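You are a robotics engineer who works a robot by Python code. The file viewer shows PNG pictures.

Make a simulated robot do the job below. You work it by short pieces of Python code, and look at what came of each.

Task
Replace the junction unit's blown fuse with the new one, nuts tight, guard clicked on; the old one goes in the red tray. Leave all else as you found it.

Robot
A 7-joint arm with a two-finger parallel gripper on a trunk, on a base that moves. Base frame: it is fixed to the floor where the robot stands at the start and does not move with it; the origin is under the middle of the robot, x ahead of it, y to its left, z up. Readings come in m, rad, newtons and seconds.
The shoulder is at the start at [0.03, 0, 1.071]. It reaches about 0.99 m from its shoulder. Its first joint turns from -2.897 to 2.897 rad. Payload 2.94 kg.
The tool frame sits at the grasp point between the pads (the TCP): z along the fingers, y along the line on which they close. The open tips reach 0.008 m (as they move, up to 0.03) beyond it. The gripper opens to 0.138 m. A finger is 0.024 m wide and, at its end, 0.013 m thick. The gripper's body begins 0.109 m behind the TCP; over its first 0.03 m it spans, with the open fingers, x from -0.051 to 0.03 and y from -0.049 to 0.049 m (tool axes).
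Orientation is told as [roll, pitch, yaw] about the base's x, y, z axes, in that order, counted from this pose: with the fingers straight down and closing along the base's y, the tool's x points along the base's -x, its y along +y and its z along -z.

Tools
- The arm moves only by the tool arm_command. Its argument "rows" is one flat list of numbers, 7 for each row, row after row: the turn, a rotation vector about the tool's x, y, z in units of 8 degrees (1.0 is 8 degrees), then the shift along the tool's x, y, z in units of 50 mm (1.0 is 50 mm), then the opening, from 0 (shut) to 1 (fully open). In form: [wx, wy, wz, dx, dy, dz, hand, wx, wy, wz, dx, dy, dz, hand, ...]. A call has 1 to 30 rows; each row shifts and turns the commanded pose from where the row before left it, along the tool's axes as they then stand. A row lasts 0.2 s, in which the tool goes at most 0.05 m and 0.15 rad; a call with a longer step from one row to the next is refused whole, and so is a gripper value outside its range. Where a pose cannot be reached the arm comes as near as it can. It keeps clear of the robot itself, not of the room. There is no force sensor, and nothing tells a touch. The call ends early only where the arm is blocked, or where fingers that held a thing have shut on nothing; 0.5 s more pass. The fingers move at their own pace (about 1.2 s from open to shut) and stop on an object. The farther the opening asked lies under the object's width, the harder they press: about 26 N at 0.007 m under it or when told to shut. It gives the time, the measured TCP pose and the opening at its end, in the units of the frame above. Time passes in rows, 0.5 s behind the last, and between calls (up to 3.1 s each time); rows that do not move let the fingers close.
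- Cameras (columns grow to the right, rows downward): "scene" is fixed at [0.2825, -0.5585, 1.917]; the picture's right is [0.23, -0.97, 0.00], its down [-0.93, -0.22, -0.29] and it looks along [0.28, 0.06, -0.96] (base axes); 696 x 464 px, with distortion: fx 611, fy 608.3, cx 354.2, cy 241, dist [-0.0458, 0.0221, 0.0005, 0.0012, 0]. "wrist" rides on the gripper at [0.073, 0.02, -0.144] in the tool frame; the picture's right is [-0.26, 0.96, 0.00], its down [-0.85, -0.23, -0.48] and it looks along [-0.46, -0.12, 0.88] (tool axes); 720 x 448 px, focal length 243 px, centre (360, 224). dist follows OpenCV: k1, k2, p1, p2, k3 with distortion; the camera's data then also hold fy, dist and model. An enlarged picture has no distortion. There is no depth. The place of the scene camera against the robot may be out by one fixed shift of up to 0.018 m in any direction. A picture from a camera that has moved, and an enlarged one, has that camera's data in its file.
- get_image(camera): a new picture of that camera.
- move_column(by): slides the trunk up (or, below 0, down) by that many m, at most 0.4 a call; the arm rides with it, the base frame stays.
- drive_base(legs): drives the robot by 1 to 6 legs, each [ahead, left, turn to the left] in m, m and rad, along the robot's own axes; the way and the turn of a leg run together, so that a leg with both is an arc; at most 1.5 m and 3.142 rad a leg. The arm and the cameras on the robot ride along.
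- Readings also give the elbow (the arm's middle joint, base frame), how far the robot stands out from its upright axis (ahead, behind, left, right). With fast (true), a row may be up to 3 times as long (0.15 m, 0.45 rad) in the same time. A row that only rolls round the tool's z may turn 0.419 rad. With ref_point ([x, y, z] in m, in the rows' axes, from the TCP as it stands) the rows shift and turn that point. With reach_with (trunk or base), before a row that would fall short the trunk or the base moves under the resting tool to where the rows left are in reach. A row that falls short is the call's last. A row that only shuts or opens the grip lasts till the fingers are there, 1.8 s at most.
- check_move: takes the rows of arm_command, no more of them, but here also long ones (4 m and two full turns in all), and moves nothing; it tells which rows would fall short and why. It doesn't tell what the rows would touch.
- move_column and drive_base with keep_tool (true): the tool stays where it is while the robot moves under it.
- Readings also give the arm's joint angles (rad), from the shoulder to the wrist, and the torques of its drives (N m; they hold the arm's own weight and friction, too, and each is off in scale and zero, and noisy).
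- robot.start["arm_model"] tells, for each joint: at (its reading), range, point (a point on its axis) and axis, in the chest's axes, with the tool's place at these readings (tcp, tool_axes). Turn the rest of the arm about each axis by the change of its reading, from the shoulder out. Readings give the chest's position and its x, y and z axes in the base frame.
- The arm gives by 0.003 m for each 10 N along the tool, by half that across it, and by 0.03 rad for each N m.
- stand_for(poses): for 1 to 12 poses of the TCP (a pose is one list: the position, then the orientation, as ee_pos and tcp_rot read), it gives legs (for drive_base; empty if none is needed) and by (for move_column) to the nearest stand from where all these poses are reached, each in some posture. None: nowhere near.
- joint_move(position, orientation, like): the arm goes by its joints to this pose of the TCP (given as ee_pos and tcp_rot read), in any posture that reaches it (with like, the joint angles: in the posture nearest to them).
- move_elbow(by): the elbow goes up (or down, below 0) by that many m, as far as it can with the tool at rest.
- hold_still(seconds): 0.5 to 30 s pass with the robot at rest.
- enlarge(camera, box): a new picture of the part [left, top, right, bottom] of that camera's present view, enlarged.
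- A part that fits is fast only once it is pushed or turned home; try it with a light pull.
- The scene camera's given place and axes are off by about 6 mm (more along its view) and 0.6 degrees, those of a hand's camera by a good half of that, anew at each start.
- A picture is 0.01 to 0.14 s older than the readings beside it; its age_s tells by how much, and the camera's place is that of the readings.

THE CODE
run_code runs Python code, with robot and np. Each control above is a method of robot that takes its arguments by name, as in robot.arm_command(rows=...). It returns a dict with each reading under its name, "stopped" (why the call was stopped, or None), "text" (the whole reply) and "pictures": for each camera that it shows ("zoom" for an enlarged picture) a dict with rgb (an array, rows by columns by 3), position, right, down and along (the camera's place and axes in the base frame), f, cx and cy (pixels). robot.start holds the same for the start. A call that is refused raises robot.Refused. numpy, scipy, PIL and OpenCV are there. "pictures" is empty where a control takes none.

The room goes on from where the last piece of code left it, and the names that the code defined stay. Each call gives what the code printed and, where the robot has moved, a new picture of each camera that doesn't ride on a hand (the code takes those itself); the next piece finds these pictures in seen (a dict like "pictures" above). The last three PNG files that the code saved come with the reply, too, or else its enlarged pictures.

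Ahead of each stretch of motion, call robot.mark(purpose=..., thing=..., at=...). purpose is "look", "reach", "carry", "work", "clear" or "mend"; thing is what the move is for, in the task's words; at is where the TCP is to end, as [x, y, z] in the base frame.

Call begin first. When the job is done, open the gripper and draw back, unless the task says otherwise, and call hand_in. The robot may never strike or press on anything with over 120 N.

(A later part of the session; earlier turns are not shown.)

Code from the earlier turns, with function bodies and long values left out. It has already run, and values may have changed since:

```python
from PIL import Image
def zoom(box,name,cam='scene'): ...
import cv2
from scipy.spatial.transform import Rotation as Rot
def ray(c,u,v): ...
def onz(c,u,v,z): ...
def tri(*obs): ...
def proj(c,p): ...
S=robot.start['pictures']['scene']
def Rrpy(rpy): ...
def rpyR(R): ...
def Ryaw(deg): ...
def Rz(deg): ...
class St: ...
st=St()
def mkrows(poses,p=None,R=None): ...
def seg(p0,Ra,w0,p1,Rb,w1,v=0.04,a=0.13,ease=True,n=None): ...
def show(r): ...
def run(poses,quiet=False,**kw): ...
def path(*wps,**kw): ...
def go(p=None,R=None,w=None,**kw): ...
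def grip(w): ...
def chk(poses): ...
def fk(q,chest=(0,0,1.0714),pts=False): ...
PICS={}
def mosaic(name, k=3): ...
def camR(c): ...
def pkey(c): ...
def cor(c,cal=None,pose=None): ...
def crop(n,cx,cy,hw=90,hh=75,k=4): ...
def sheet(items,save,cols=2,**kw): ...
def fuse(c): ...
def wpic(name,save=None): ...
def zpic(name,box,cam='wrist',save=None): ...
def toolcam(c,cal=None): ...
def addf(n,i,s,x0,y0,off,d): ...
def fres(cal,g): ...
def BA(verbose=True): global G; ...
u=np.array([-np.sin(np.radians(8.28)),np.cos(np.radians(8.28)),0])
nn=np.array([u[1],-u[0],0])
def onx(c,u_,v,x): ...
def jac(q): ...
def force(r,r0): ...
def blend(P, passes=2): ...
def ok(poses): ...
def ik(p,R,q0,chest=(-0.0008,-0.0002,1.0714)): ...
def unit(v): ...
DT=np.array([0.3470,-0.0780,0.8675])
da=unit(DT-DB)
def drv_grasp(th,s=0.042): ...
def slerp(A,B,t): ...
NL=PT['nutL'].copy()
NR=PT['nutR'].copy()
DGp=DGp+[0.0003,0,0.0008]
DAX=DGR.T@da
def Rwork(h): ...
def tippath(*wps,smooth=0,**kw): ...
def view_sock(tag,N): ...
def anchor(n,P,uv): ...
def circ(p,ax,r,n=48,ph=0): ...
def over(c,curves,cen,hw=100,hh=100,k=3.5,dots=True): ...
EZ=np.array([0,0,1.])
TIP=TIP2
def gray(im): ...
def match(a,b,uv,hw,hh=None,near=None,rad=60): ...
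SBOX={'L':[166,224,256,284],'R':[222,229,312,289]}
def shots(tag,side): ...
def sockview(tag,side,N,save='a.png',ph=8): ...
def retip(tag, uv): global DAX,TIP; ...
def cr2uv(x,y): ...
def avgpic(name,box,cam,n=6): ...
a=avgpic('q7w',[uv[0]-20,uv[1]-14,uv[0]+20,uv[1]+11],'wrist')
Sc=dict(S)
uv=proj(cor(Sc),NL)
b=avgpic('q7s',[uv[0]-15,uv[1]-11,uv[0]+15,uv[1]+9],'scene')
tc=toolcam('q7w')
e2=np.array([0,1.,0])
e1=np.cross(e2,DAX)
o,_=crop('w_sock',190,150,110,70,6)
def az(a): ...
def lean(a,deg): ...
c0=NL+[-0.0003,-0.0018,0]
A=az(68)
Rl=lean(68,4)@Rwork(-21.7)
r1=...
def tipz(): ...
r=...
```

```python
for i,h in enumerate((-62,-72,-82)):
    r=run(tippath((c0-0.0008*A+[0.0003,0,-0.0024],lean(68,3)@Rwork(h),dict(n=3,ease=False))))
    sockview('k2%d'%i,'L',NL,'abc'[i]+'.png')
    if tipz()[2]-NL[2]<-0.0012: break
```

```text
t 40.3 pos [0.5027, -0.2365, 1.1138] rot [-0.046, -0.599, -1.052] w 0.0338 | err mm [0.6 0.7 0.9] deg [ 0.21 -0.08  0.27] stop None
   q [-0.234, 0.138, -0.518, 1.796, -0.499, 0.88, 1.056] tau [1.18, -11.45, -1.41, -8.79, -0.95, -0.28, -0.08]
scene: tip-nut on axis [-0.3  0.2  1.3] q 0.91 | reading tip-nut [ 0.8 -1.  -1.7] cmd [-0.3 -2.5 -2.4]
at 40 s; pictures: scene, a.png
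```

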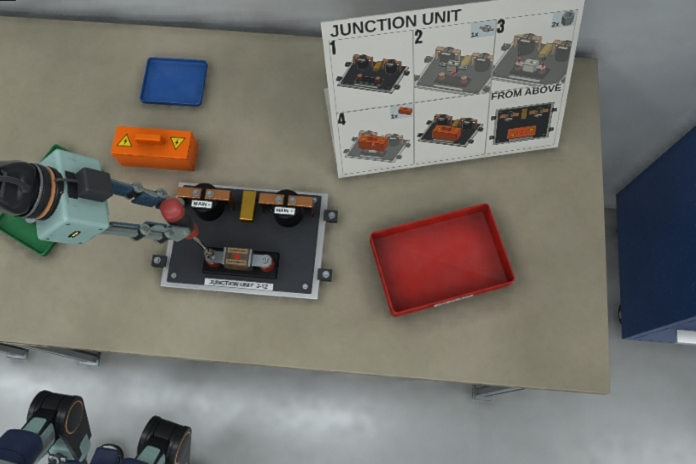

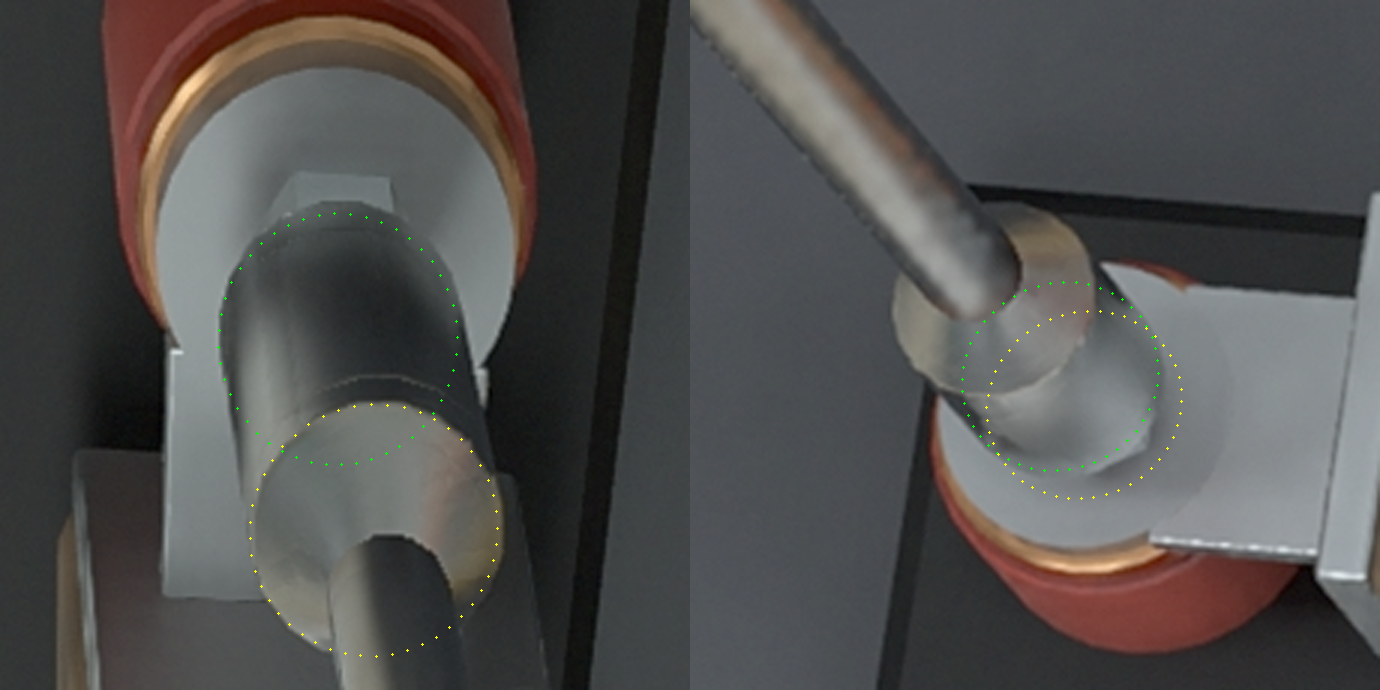

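```python
retip('k20w',cr2uv(341,329)); r1=st.last
r=run(tippath((NL+[-0.0004,-0.0013,-0.004],lean(68,1)@Rwork(-61),dict(n=2)),(NL+[-0.0004,-0.0012,-0.0072],Rwork(-60),dict(n=2))))
print(force(r,r1)); sockview('k30','L',NL)
print(ok(tippath((None,Rwork(40)))))
```

```text
tip moved [ 0.6  0.4 -0.4]
t 41.4 pos [0.4976, -0.245, 1.1103] rot [0.001, -0.572, -1.052] w 0.0338 | err mm [-0.1  0.8  1.6] deg [ 0.11 -0.18 -0.24] stop None
   q [-0.192, 0.117, -0.524, 1.819, -0.433, 0.827, 0.967] tau [0.51, -9.83, -1.24, -8.57, -0.99, -0.45, -0.06]
[ 1.3978 -0.8747 -1.8279]
scene: tip-nut on axis [ 0.1 -0.1 -6. ] q 0.76 | reading tip-nut [ 0.1  0.1 -6.2] cmd [-0.4 -1.2 -7.2]
True
at 41 s; pictures: scene, a.png
```

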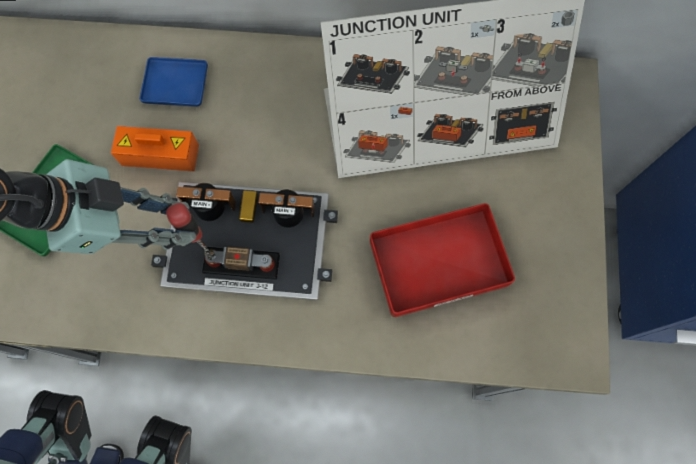

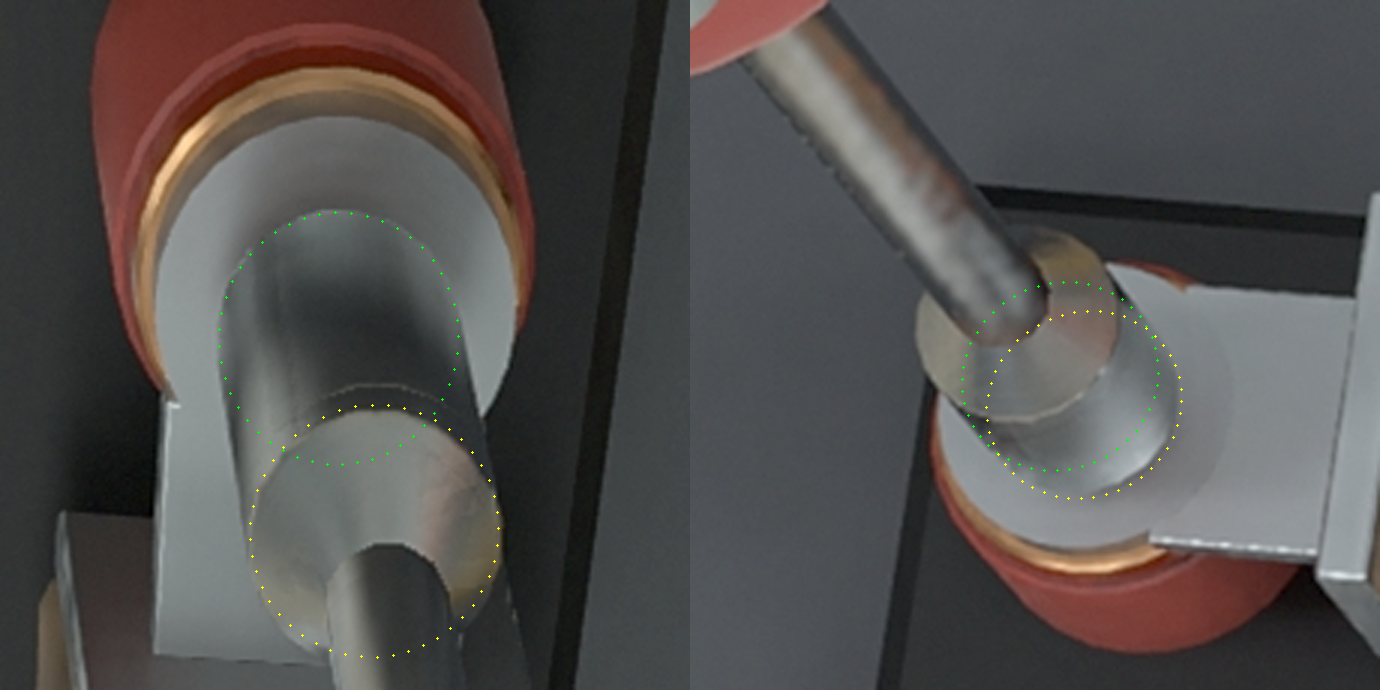

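```python
def wrench(r,r0):
    dt=np.array(r['joint torques'])-r0['joint torques']; J=jac(r['joint angles']); W=1/np.array([.5,.6,.5,.3,.1,.1,.06])
    a=st.R@TIP; Jt=J[:3]+np.cross(J[3:].T,a).T
    return np.linalg.lstsq(np.c_[Jt.T,J[5]]*W[:,None],dt*W,rcond=None)[0]
robot.mark(purpose='work',thing='left nut',at=(NL+[0,0,-0.007]-Rwork(30)@TIP).tolist())
cN=NL+[-0.0004,-0.0012,-0.0072]; r1=st.last
for h in (-50,-42,-34):
    r=run(tippath((cN,Rwork(h),dict(n=2))))
zpic('d_t1',[215,60,535,259],save='b.png'); sockview('k31','L',NL)
```

```text
t 42.2 pos [0.4956, -0.2464, 1.11] rot [-0.001, -0.576, -0.871] w 0.0338 | err mm [-0.2  0.9  1.3] deg [-0.1  -0.24  0.06] stop None
   q [-0.148, 0.065, -0.515, 1.874, -0.365, 0.733, 0.728] tau [0.89, -9.65, -0.84, -9.77, -0.69, -0.55, -0.11]
t 43.0 pos [0.4956, -0.2481, 1.1097] rot [-0.006, -0.575, -0.731] w 0.0338 | err mm [1.1 0.5 1. ] deg [-0.2  -0.04 -0.07] stop None
   q [-0.11, 0.038, -0.517, 1.901, -0.26, 0.677, 0.489] tau [0.57, -9.54, -0.4, -8.48, -0.38, -0.74, -0.01]
t 43.7 pos [0.4938, -0.2488, 1.1084] rot [0.002, -0.574, -0.593] w 0.0338 | err mm [ 0.4  1.4 -0.3] deg [ 0.16 -0.24  0.09] stop None
   q [-0.065, 0.021, -0.529, 1.918, -0.101, 0.639, 0.195] tau [0.68, -10.25, -0.11, -9.81, -0.55, -0.74, -0.04]
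scene: tip-nut on axis [ 0.2 -0.2 -6.2] q 0.7 | reading tip-nut [ 1.3  0.4 -6.6] cmd [-0.4 -1.2 -7.2]
at 44 s; pictures: scene, b.png, a.png
```

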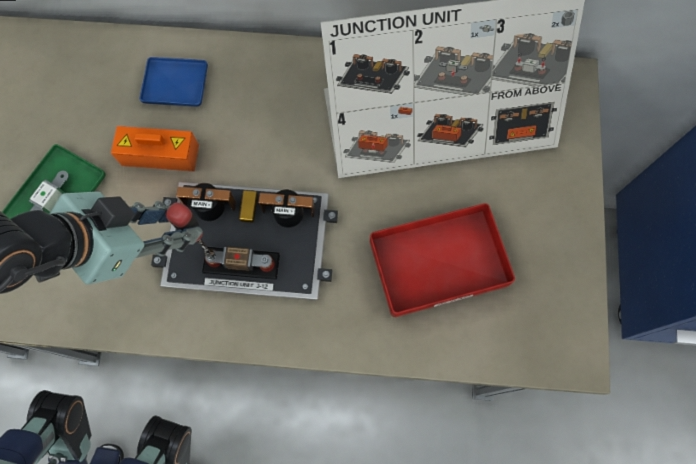

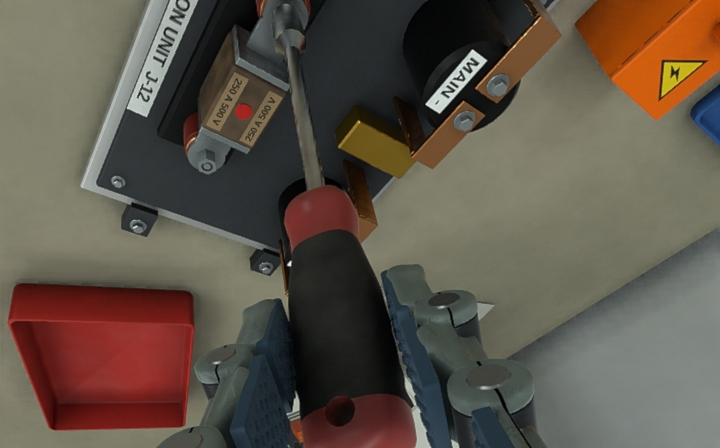

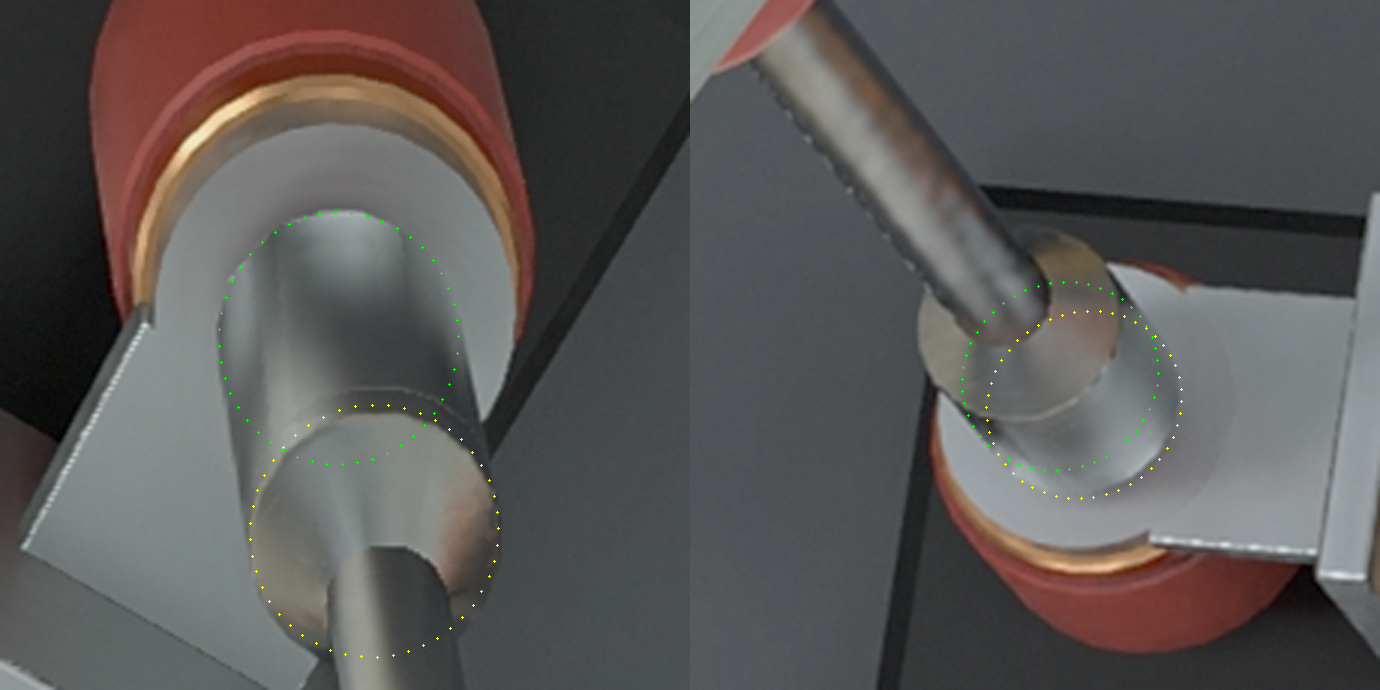

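```python
r=run(tippath((cN+[0,0,0.0003],Rwork(25),dict(a=0.12))))
sockview('k32','L',NL,'c.png')
robot.mark(purpose='carry',thing='nut driver',at=(NR+[0,0,0.003]-Rwork(-55)@TIP).tolist())
r=run(tippath((cN+[0,0,0.027],None,dict(n=3))))
view_sock('k33',NL)
```

```text
t 46.0 pos [0.4924, -0.2634, 1.1098] rot [-0.003, -0.571, 0.434] w 0.0338 | err mm [-0.6  0.2  0.8] deg [-0.01  0.06 -0.23] stop None
   q [0.286, 0.279, -0.602, 1.641, 0.766, 1.203, -1.557] tau [-0.72, -13.98, -0.67, -8.66, 1.42, -0.19, 0.04]
scene: tip-nut on axis [ 1.4 -1.  -0.3] q 0.64 | reading tip-nut [-0.9 -0.8 -6.8] cmd [-0.4 -1.2 -6.9]
t 47.1 pos [0.4937, -0.2634, 1.1366] rot [-0.004, -0.574, 0.436] w 0.0338 | err mm [0.7 0.2 0.9] deg [ 0.02 -0.11 -0.14] stop None
   q [0.286, 0.264, -0.604, 1.583, 0.744, 1.253, -1.506] tau [0.27, -13.5, -1.17, -8.47, 1.11, -0.09, -0.05]
pred tip w [360.0667 193.8667] nut w [348.0736 131.5048] tip s [341.0535 249.2779] nut s [356.7337 270.3547]
at 47 s; pictures: scene, c.png, a.png, b.png
```

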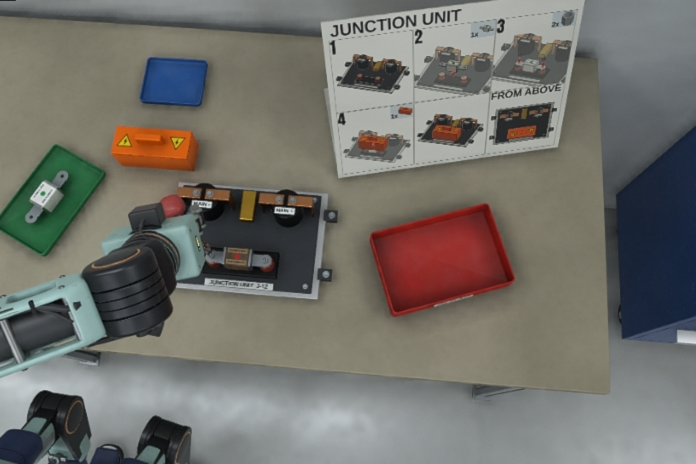

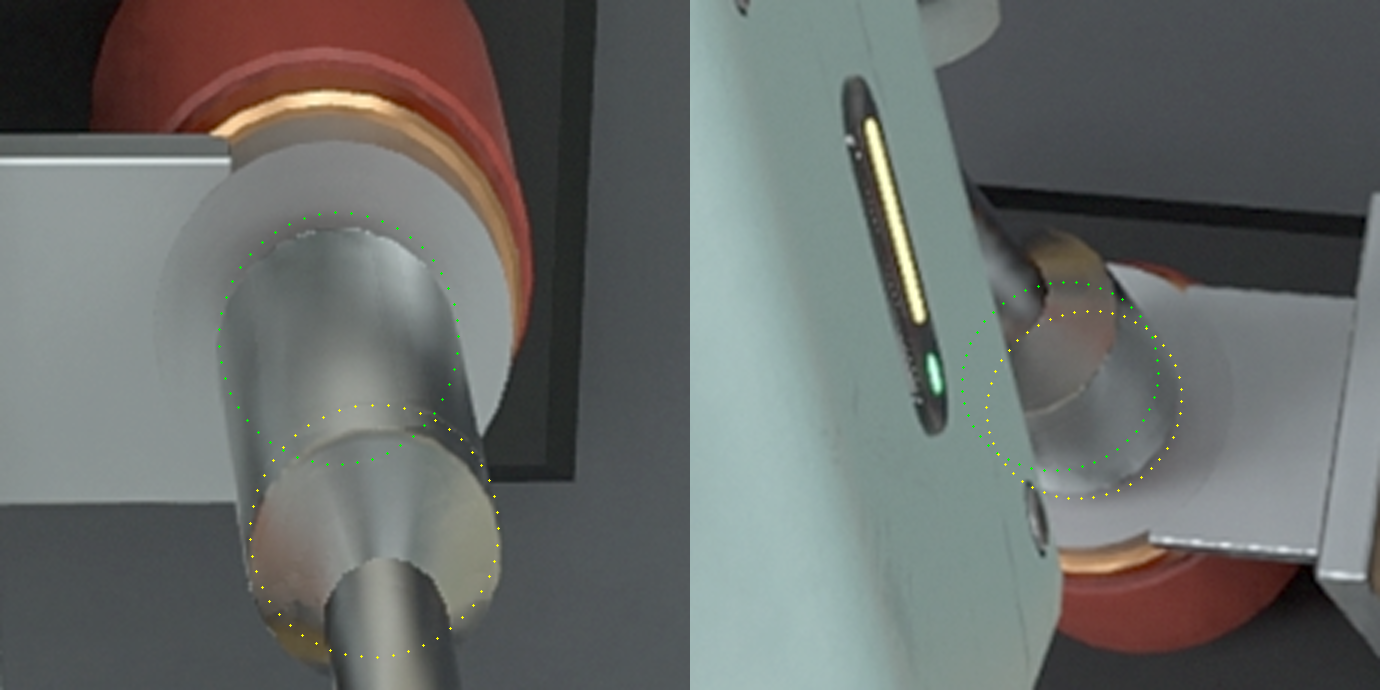

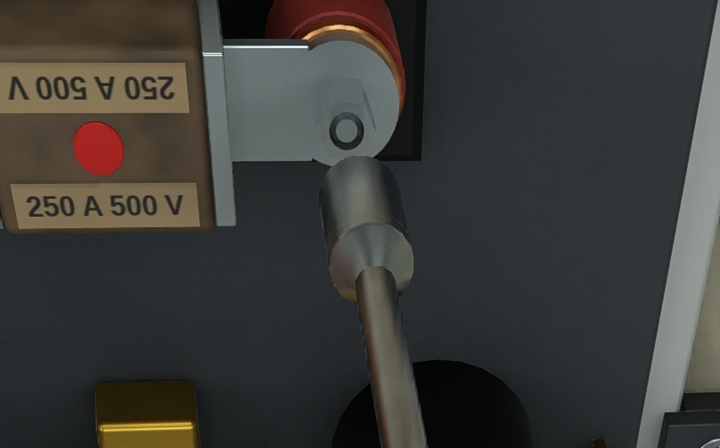

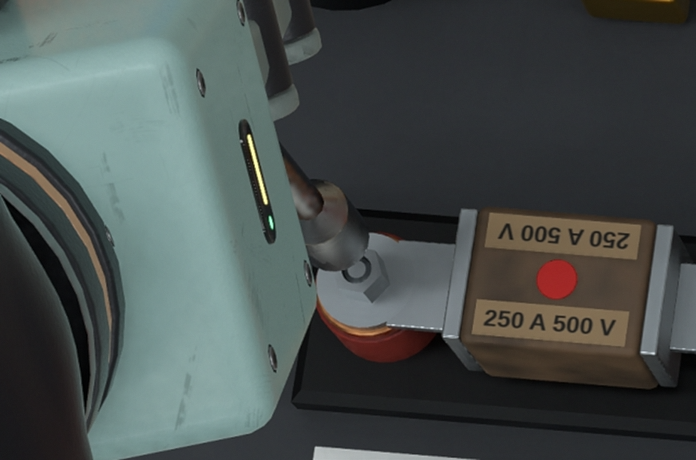

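```python
cw=anchor('k33w',NL,(346.5,130.5)); cs=anchor('k33s',NL,(357,270))
cu=[circ(NL,EZ,0.00577,6,28),circ(NL-[0,0,0.0085],EZ,0.00577,6,28)]
Image.fromarray(np.vstack([np.hstack([over(cw,c_,(348,120),60,50,5),over(cs,c_,(360,275),60,50,5)]) for c_ in (cu,[])])).save('c.png')
retip('k33w',(360,197))
Rl=lean(68,3)@Rwork(-56)
robot.mark(purpose='reach',thing='right nut',at=(NR-Rl@TIP).tolist())
P=tippath((NR+[0,-0.001,0.016],Rl,dict(a=0.13,ease=False)),(NR+[0,-0.0008,0.002],Rl,dict(n=2)))
if ok(P):
    r1=run(P); sockview('r1','R',NR)
```

```text
tip moved [-0.4 -0.2  0.3]
t 50.1 pos [0.5153, -0.3272, 1.118] rot [-0.051, -0.596, -0.946] w 0.0338 | err mm [0.9 0.2 0.7] deg [ 0.2  -0.09  0.19] stop None
   q [-0.274, 0.293, -0.883, 1.674, -0.077, 0.745, 0.478] tau [0.38, -11.66, -2.45, -9.08, -0.3, -1.13, 0.02]
scene: tip-nut on axis [ 1.3 -1.4  7.8] q 0.8 | reading tip-nut [1.  0.5 2.3] cmd [ 0.  -0.8  2. ]
at 50 s; pictures: scene, c.png, a.png
```

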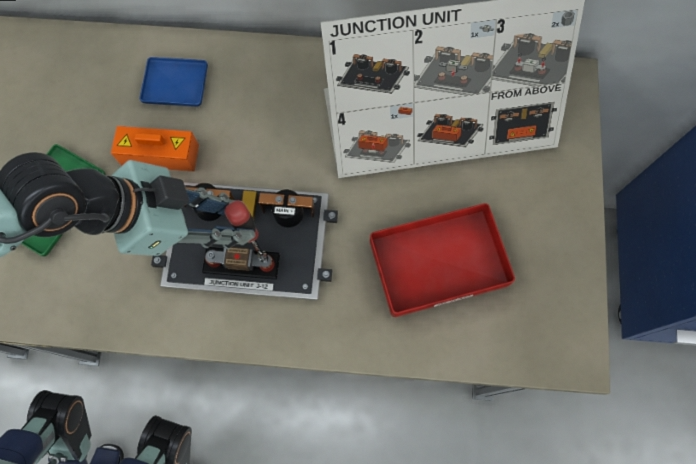

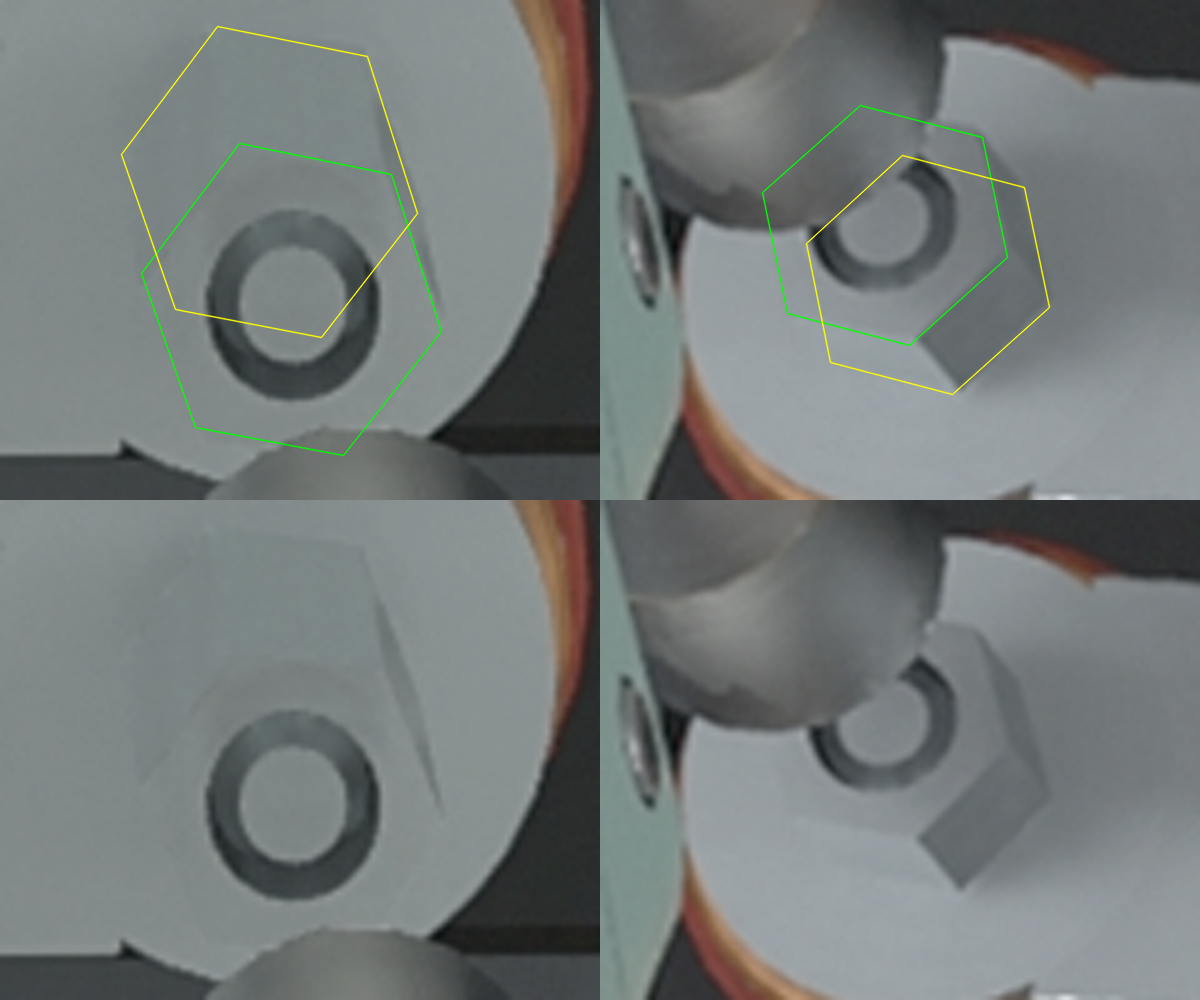

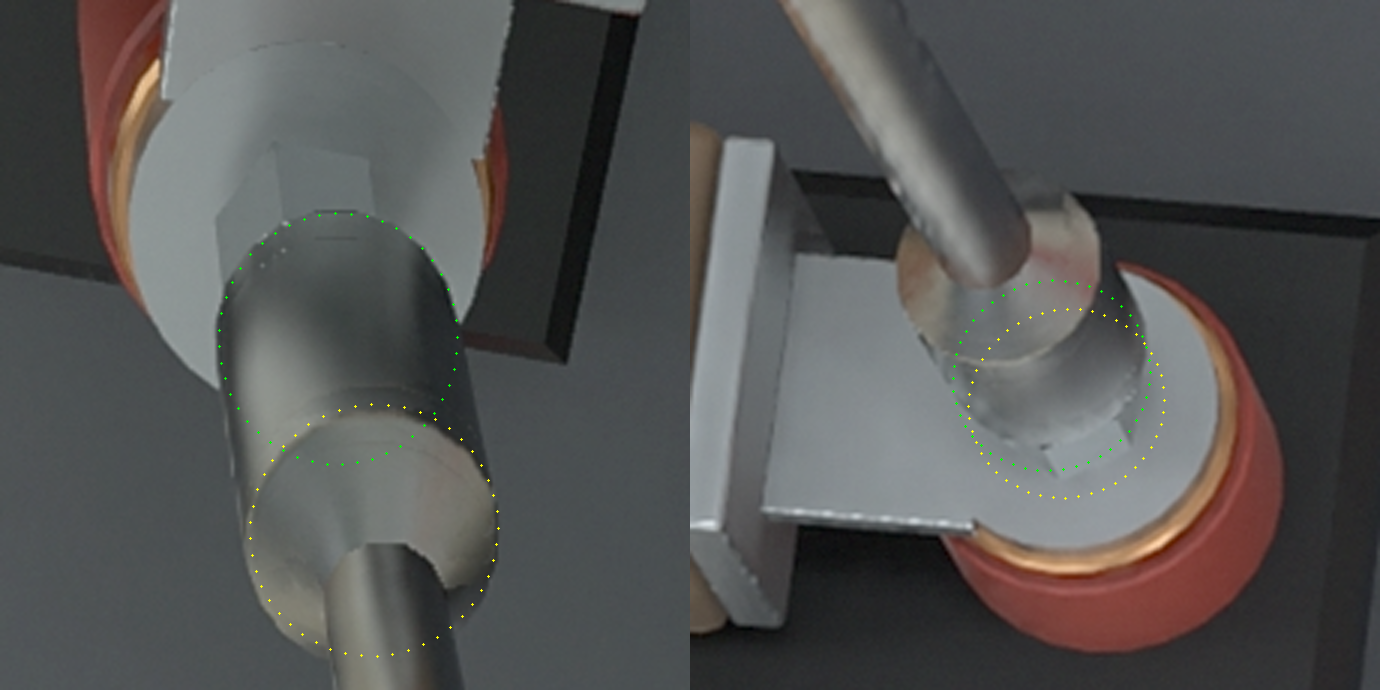

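```python
c0=NR+[-0.0011,-0.0009,0]
robot.mark(purpose='work',thing='right nut',at=(NR+[0,0,-0.007]-Rwork(-62)@TIP).tolist())
r=run(tippath((c0+0.0009*A+[0,0,0.0005],Rl,dict(n=1)),(c0+0.0009*A+[0,0,-0.0016],Rl,dict(n=1)),(c0-0.001*A+[0,0,-0.002],lean(68,3)@Rwork(-58),dict(n=2)),(c0-0.0008*A+[0,0,-0.0025],lean(68,2.5)@Rwork(-64),dict(n=3,ease=False))))
print(force(r,r1)); sockview('r2','R',NR)
```

```text
t 51.9 pos [0.5146, -0.3273, 1.1144] rot [-0.036, -0.601, -1.096] w 0.0338 | err mm [0.6 1.5 1.5] deg [-0.02 -0.31  0.07] stop None
   q [-0.319, 0.354, -0.934, 1.639, -0.094, 0.792, 0.646] tau [0.55, -12.02, -3.28, -9.14, -0.55, -0.97, -0.03]
[-1.3688 -0.0991  1.1832]
scene: tip-nut on axis [ 1.1 -1.2 -2.9] q 0.78 | reading tip-nut [ 0.7 -0.2 -1.4] cmd [-1.4 -1.6 -2.5]
at 52 s; pictures: scene, a.png
```

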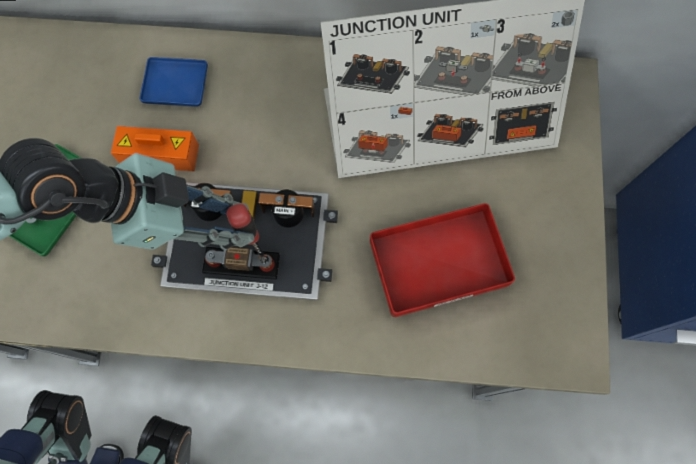

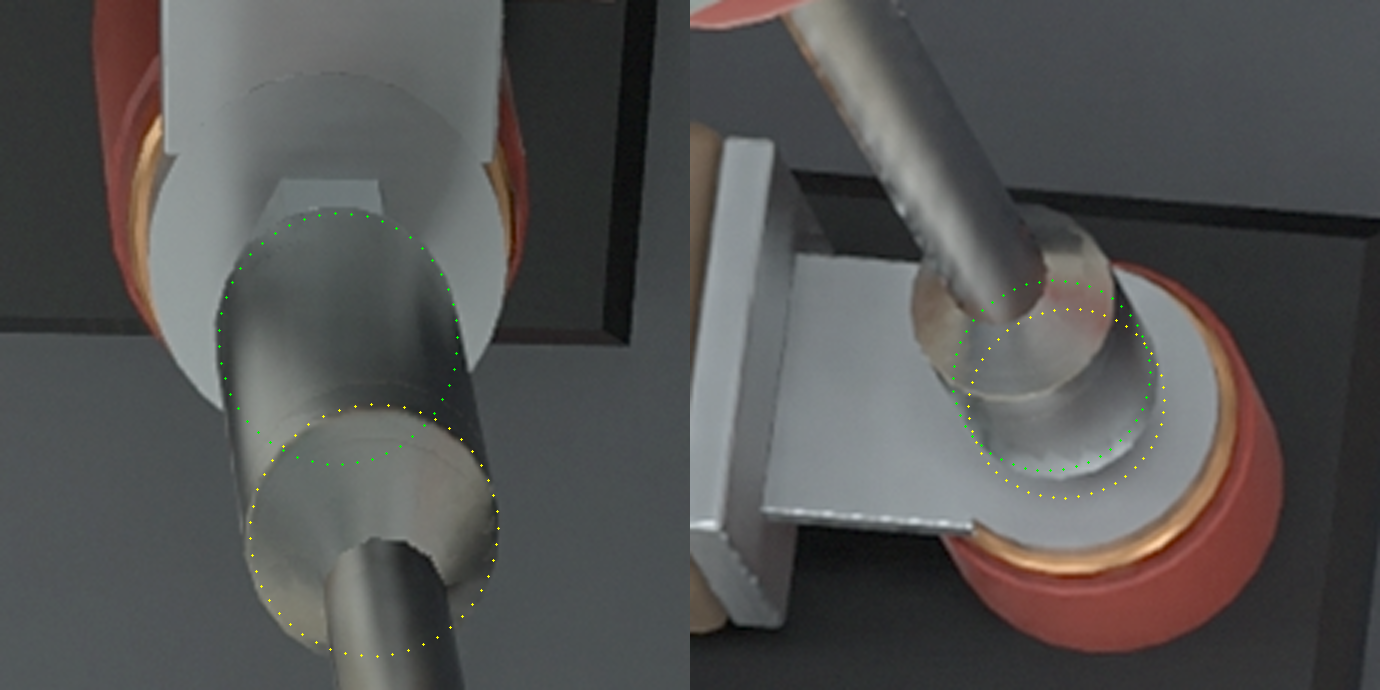

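```python
cN=NR+[-0.0008,-0.001,-0.0072]
r=run(tippath((cN+[0,0,0.003],lean(68,0.8)@Rwork(-63),dict(n=1)),(cN,Rwork(-62.5),dict(n=2)))); print(tipz()-NR)
if tipz()[2]-NR[2]<-0.0045:
    for h in (-59.5,-57,-54.5):
        r=run(tippath((cN,Rwork(h),dict(n=1))))
    r=run(tippath((cN+[0,0,0.0003],Rwork(25),dict(a=0.12))))
    robot.mark(purpose='carry',thing='nut driver',at=DGp.tolist())
    r=run(tippath((cN+[0,0,0.027],None,dict(n=3))))
    view_sock('r3',NR)
```

```text
t 52.9 pos [0.5125, -0.3366, 1.1089] rot [0.002, -0.567, -1.094] w 0.0338 | err mm [ 1.5 -0.1  0.2] deg [ 0.22 -0.13 -0.12] stop None
   q [-0.243, 0.34, -0.888, 1.639, -0.028, 0.785, 0.557] tau [-0.16, -12.09, -3.11, -9.07, -0.42, -1.12, 0.04]
[ 0.0005 -0.0004 -0.0072]
t 53.5 pos [0.5108, -0.3362, 1.1105] rot [0.0, -0.57, -1.04] w 0.0338 | err mm [0.4 0.7 1.8] deg [ 0.02 -0.12 -0.09] stop None
   q [-0.223, 0.316, -0.867, 1.658, -0.019, 0.761, 0.494] tau [-0.35, -11.57, -3.09, -8.94, -0.47, -0.81, 0.07]
t 53.9 pos [0.5104, -0.3365, 1.1102] rot [-0.001, -0.569, -0.997] w 0.0338 | err mm [0.5 0.7 1.5] deg [ 0.05 -0.05 -0.15] stop None
   q [-0.202, 0.3, -0.848, 1.67, -0.007, 0.744, 0.436] tau [0.03, -12.28, -2.13, -9.84, -0.12, -1.24, 0.03]
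t 54.4 pos [0.5101, -0.3376, 1.1097] rot [0.003, -0.572, -0.954] w 0.0338 | err mm [ 0.7 -0.   1. ] deg [ 0.03 -0.3  -0.07] stop None
   q [-0.178, 0.283, -0.827, 1.684, 0.01, 0.726, 0.375] tau [-0.54, -11.38, -2.74, -9.94, -0.41, -1.04, 0.06]
t 57.6 pos [0.5066, -0.3532, 1.1102] rot [0.001, -0.57, 0.43] w 0.0338 | err mm [0.7 1.4 1.2] deg [ 0.17  0.03 -0.33] stop None
   q [0.637, 0.476, -0.363, 1.323, 0.749, 1.325, -1.559] tau [-0.59, -17.17, -1.12, -8.69, 1.24, 0.0, 0.03]
t 58.8 pos [0.5067, -0.3533, 1.1363] rot [0.0, -0.57, 0.436] w 0.0338 | err mm [0.8 1.3 0.6] deg [ 0.12  0.01 -0.02] stop None
   q [0.644, 0.473, -0.361, 1.255, 0.738, 1.386, -1.52] tau [0.32, -17.43, -0.85, -8.68, 1.13, -0.13, 0.06]
pred tip w [360. 194.] nut w [343.5308 134.0185] tip s [343.826 250.093] nut s [353.2201 269.1256]
at 59 s; pictures: scene, a.png, b.png
```

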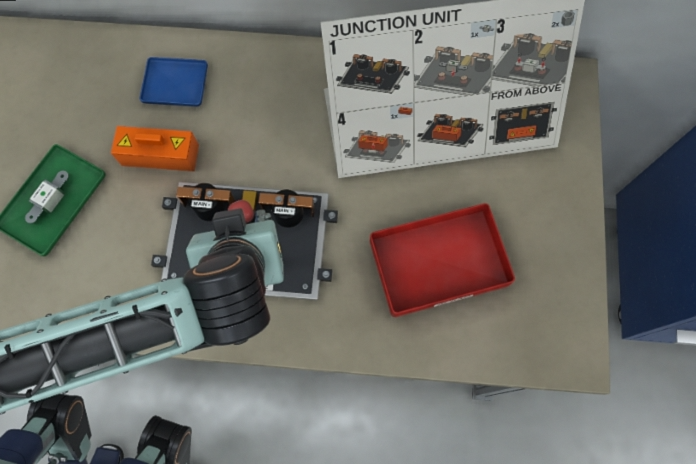

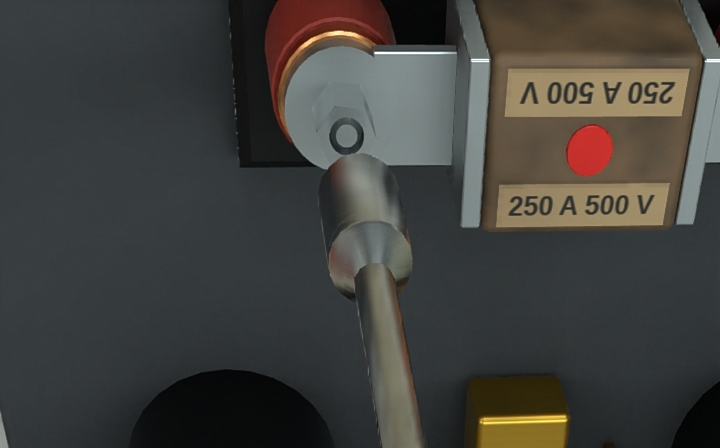

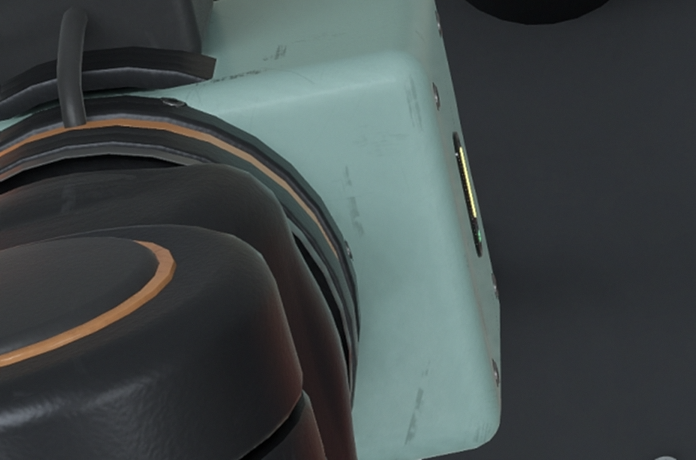

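```python
def Rlay(axis):
    y=unit(np.array([0,1.,0])-DAX*DAX[1]); A_=np.c_[np.cross(y,DAX),y,DAX]
    Y=unit(np.cross(axis,EZ)); return np.c_[np.cross(Y,axis),Y,axis]@A_.T
RL=Rlay(da); tL=DT+[0.001,0,0.0008]
print(tL-RL@TIP,DGp)
P=tippath((st.p+st.R@TIP+[-0.015,0.02,0.02],slerp(st.R,RL,0.1)),(tL+[0.008,-0.008,0.04],slerp(st.R,RL,0.97)),(tL+[0,0,0.008],RL,dict(n=2)),(tL+[0,0,0.001],RL,dict(n=2)),ease=False,smooth=1,a=0.13)
print(len(P),np.abs(np.array(mkrows(P))).max(0))
if ok(P):
    robot.mark(purpose='carry',thing='nut driver',at=P[-1][0].tolist())
    r1=run(P); zpic('d_lay',[215,60,535,259],save='a.png')
```

```text
[ 0.3816 -0.2748  0.8908] [ 0.3822 -0.2783  0.89  ]
21 [0.1582 0.4348 0.8033 0.2318 0.3983 0.4308 0.    ]
t 63.8 pos [0.3833, -0.2745, 0.8924] rot [0.011, 0.957, -1.388] w 0.0338 | err mm [1.7 0.3 0.6] deg [ 0.09 -0.36 -0.05] stop None
   q [1.105, 1.063, 0.377, 1.175, 0.183, 1.758, 0.581] tau [0.56, -21.63, 3.51, -5.1, 0.93, 1.47, 0.03]
at 64 s; pictures: scene, a.png
```

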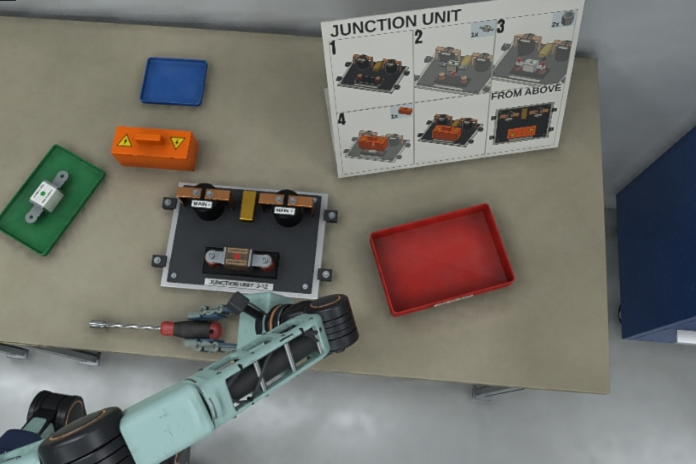

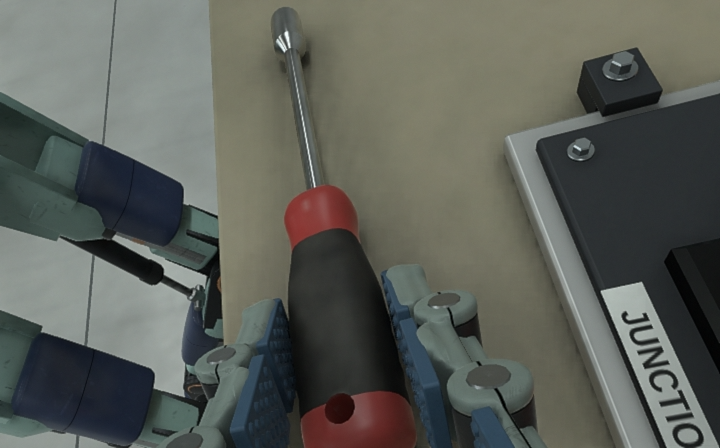

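```python
r=go(st.p-[0.0005,0,0.0018]); print(force(r,r1))
DGp2,DGR2=st.p.copy(),st.R.copy()
robot.mark(purpose='clear',thing='nut driver',at=(st.p+[0,0,0.04]).tolist())
grip(0.05); zpic('d_rel',[215,60,535,259],save='c.png')
ZTIP=0.0272
def nutgrip(N,rise=0): return np.array([N[0],N[1],N[2]+rise-0.0068+ZTIP])
robot.mark(purpose='reach',thing='right nut',at=nutgrip(NR).tolist())
Rn=Ryaw(-87)
P=blend(path((st.p+[0.002,0,0.045],slerp(st.R,Rn,0.08),0.05,dict(n=2)),(nutgrip(NR)+[-0.01,0,0.03],slerp(st.R,Rn,0.95),0.022,dict(a=0.125)),(nutgrip(NR)+[0,0,0.014],Rn,0.02,dict(n=2)),ease=False),1)
NB=[305,150,425,225]
def nutshots(tag,N,side):
    zpic(tag+'w',NB,save='a.png'); zpic(tag+'s',SBOX[side],'scene',save='b.png'); print('nut w',proj(cor(tag+'w'),N),'s',proj(cor(tag+'s'),N))
if ok(P):
    r=run(P); nutshots('n1',NR,'R'); print(r['text'])
```

```text
t 64.2 pos [0.382, -0.2745, 0.891] rot [0.011, 0.961, -1.389] w 0.0338 | err mm [0.9 0.3 1. ] deg [ 0.31 -0.32 -0.11] stop None
   q [1.107, 1.065, 0.375, 1.175, 0.183, 1.756, 0.579] tau [0.36, -21.06, 3.48, -5.6, 0.98, 1.44, -0.01]
[ 0.3675 -0.4236  0.2304]
t 65.0 pos [0.382, -0.2745, 0.891] rot [-0.004, 0.96, -1.402] w 0.0497 | err mm [0.9 0.3 1. ] deg [ 0.17  0.16 -0.15] stop None
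   q [1.101, 1.066, 0.374, 1.171, 0.182, 1.761, 0.586] tau [0.25, -20.77, 3.2, -5.5, 0.85, 1.24, 0.04]
t 67.7 pos [0.5207, -0.3473, 0.9509] rot [0.002, 0.001, -1.521] w 0.0218 | err mm [ 2.  -0.1  1. ] deg [ 0.06 -0.11 -0.15] stop None
   q [0.747, 0.724, 0.222, 1.234, -0.155, 1.199, 0.997] tau [-0.19, -20.45, 1.28, -8.05, -0.03, -0.01, -0.01]
nut w [352.671  292.5412] s [327.5201 233.2256]
clock: 67.7
ee_pos: [0.5207, -0.3473, 0.9509]
tcp_rot: [0.002, 0.001, -1.521]
width: 0.0218
joint angles: [0.747, 0.724, 0.222, 1.234, -0.155, 1.199, 0.997]
joint torques: [-0.19, -20.45, 1.28, -8.05, -0.03, -0.01, -0.01]
elbow: [0.2276, -0.1749, 1.3148]
joints allow a turn about the tool's z of: [2.269, -4.363]
trunk travel left (down, up): [-0.291, 0.162]
robot x, y, heading: [-0.0032, -0.0018, -0.001]
stands out: [0.568, 0.283, 0.283, 0.399]
chest position: [-0.0001, 0.0004, 1.0704]
chest axes: [[1.0, 0.0, 0.0], [0.0, 1.0, 0.0001], [0.0, -0.0001, 1.0]]
at 68 s; pictures: scene, c.png, a.png, b.png
```

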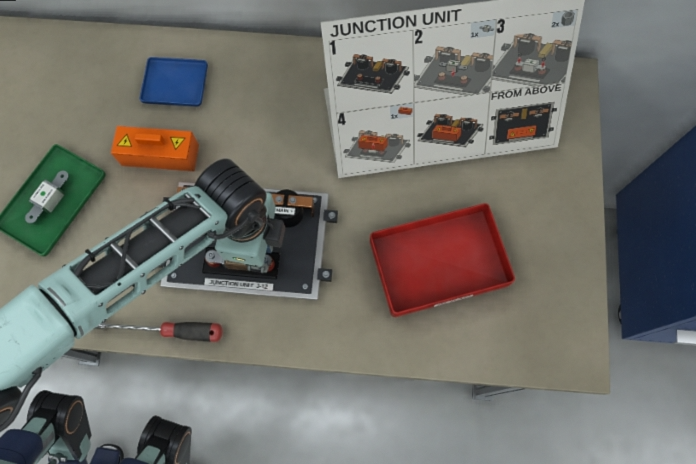

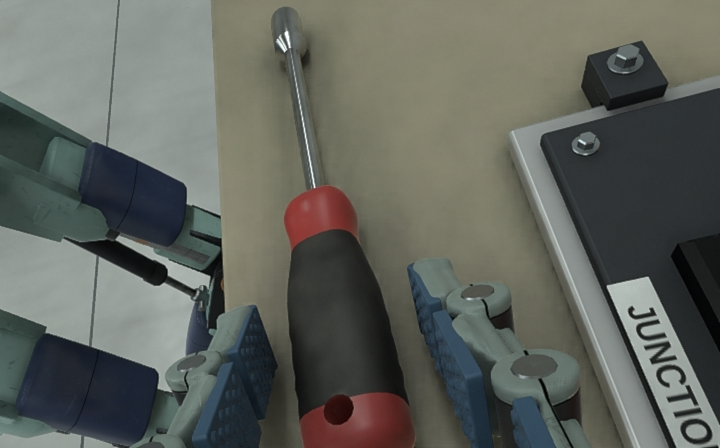

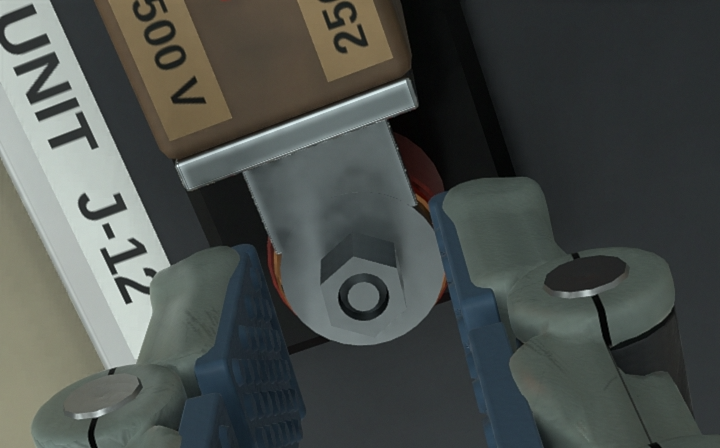

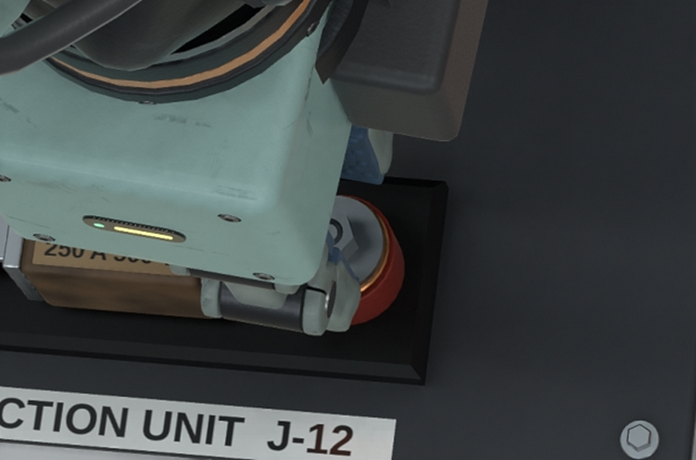

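```python
def intool(tag,uv,z):
    o,d=ray(toolcam(tag),*uv); return o+d*(z-o[2])/d[2]
zt=st.p[2]-NR[2]
q=intool('n1w',(363.5,295.5),zt); print(q)
for uv in [(354,258),(398,268),(410,305),(373,337),(330,324),(320,284)]:
    d=st.R@(intool('n1w',uv,zt)-q); print(np.linalg.norm(d),np.degrees(np.arctan2(d[1],d[0]))%60)
for uv in [(186,191),(417,107)]:
    d=st.R@(intool('n1w',uv,zt-0.004)-q); print(d@u,d@nn)
print([onx(toolcam('n1w'),*uv,0.012) for uv in [(430,196),(535,180),(252,245),(153,272)]])
def rollrows(y0,y1,p0,p1,w,ends=8.0):
    # roll with the height change put in the slower first and last rows
    s=np.sign(y1-y0); n=int(np.ceil((abs(y1-y0)-2*ends)/23.8)); pm=(np.array(p0)+p1)/2
    ys=[y0+s*ends]+list(np.linspace(y0+s*ends,y1-s*ends,n+1)[1:])
    return [(pm,Ryaw(y),w) for y in ys]+[(np.array(p1),Ryaw(y1),w)]
print(robot.check_move(rows=sum(mkrows(rollrows(-87,128.3,st.p,st.p,0.02)+rollrows(128.3,-171.7,st.p,st.p,0.02)),[]))['text'])
```

```text
[-0.0008 -0.0003  0.0344]
0.005319549209004909 31.638960440810322
0.0057986455167798445 28.836057775657455
0.0061920631500025245 35.45476204282902
0.0060245583458280304 30.410311927368667
0.005911634105705559 30.708200769020408
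0.005842482281987218 31.980905557359193
0.022086689217138494 -0.015107793536822772
0.02207106585719792 0.014604088909170752
[array([0.012 , 0.0112, 0.0286]), array([0.012 , 0.0237, 0.0249]), array([ 0.012 , -0.0111,  0.0275]), array([ 0.012 , -0.0238,  0.027 ])]
every row is in reach
at 68 s; pictures: scene
```

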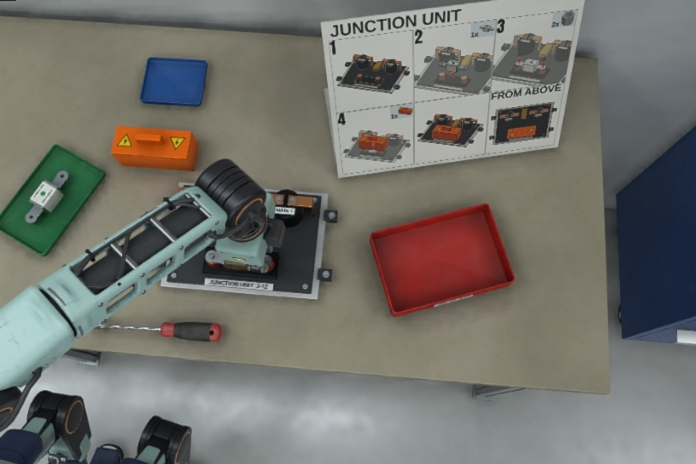

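```python
gR=nutgrip(NR)+[-0.0003,-0.0006,0]
robot.mark(purpose='reach',thing='right nut',at=gR.tolist())
r0=run(path((gR,Ryaw(-88.5),0.016,dict(n=2)))); zpic('n2w',NB)
robot.mark(purpose='work',thing='right nut',at=gR.tolist())
r=grip(0.0); zpic('n3w',NB); print(force(r,r0))
r=run(rollrows(-88.5,128.3,gR,gR+[0,0,0.0006],0.0)); zpic('n4w',NB); print(force(r,r0))
def strip(names,save,box=(250,170,480,400),k=2):
    Image.fromarray(np.hstack([cv2.resize(np.clip(255*(PICS[n]['rgb'][box[1]:box[3],box[0]:box[2]]/255.)**0.7,0,255).astype(np.uint8),None,fx=k,fy=k,interpolation=cv2.INTER_CUBIC) for n in names])).save(save)
strip(['n2w','n3w','n4w'],'a.png'); Image.fromarray(PICS['n4w']['rgb']).save('b.png')
```

```text
t 68.5 pos [0.5189, -0.3472, 0.9366] rot [0.002, 0.003, -1.547] w 0.0156 | err mm [0.5 0.6 0.7] deg [ 0.17 -0.11 -0.14] stop None
   q [0.742, 0.738, 0.211, 1.251, -0.152, 1.168, 1.021] tau [-0.04, -20.5, 1.47, -7.46, 0.08, -0.17, 0.1]
t 69.0 pos [0.5184, -0.3472, 0.9365] rot [0.0, 0.003, -1.547] w 0.0102 | err mm [0.  0.6 0.6] deg [ 0.17  0.   -0.14] stop None
   q [0.744, 0.737, 0.211, 1.253, -0.152, 1.168, 1.021] tau [0.22, -20.37, 2.1, -8.69, 0.21, -0.41, 0.01]
[ 1.115  -0.2167  1.2646]
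t 71.6 pos [0.5185, -0.3487, 0.9366] rot [-0.001, 0.001, 2.241] w 0.0102 | err mm [ 0.1 -0.9  0.1] deg [-0.01 -0.08  0.1 ] stop None
   q [1.134, 0.941, 0.986, 1.25, -0.766, 1.332, -2.423] tau [-0.3, -18.87, 7.54, -4.87, 0.71, 0.02, 0.08]
[-0.0442  3.6832 -0.5774]
at 72 s; pictures: scene, a.png, b.png
```

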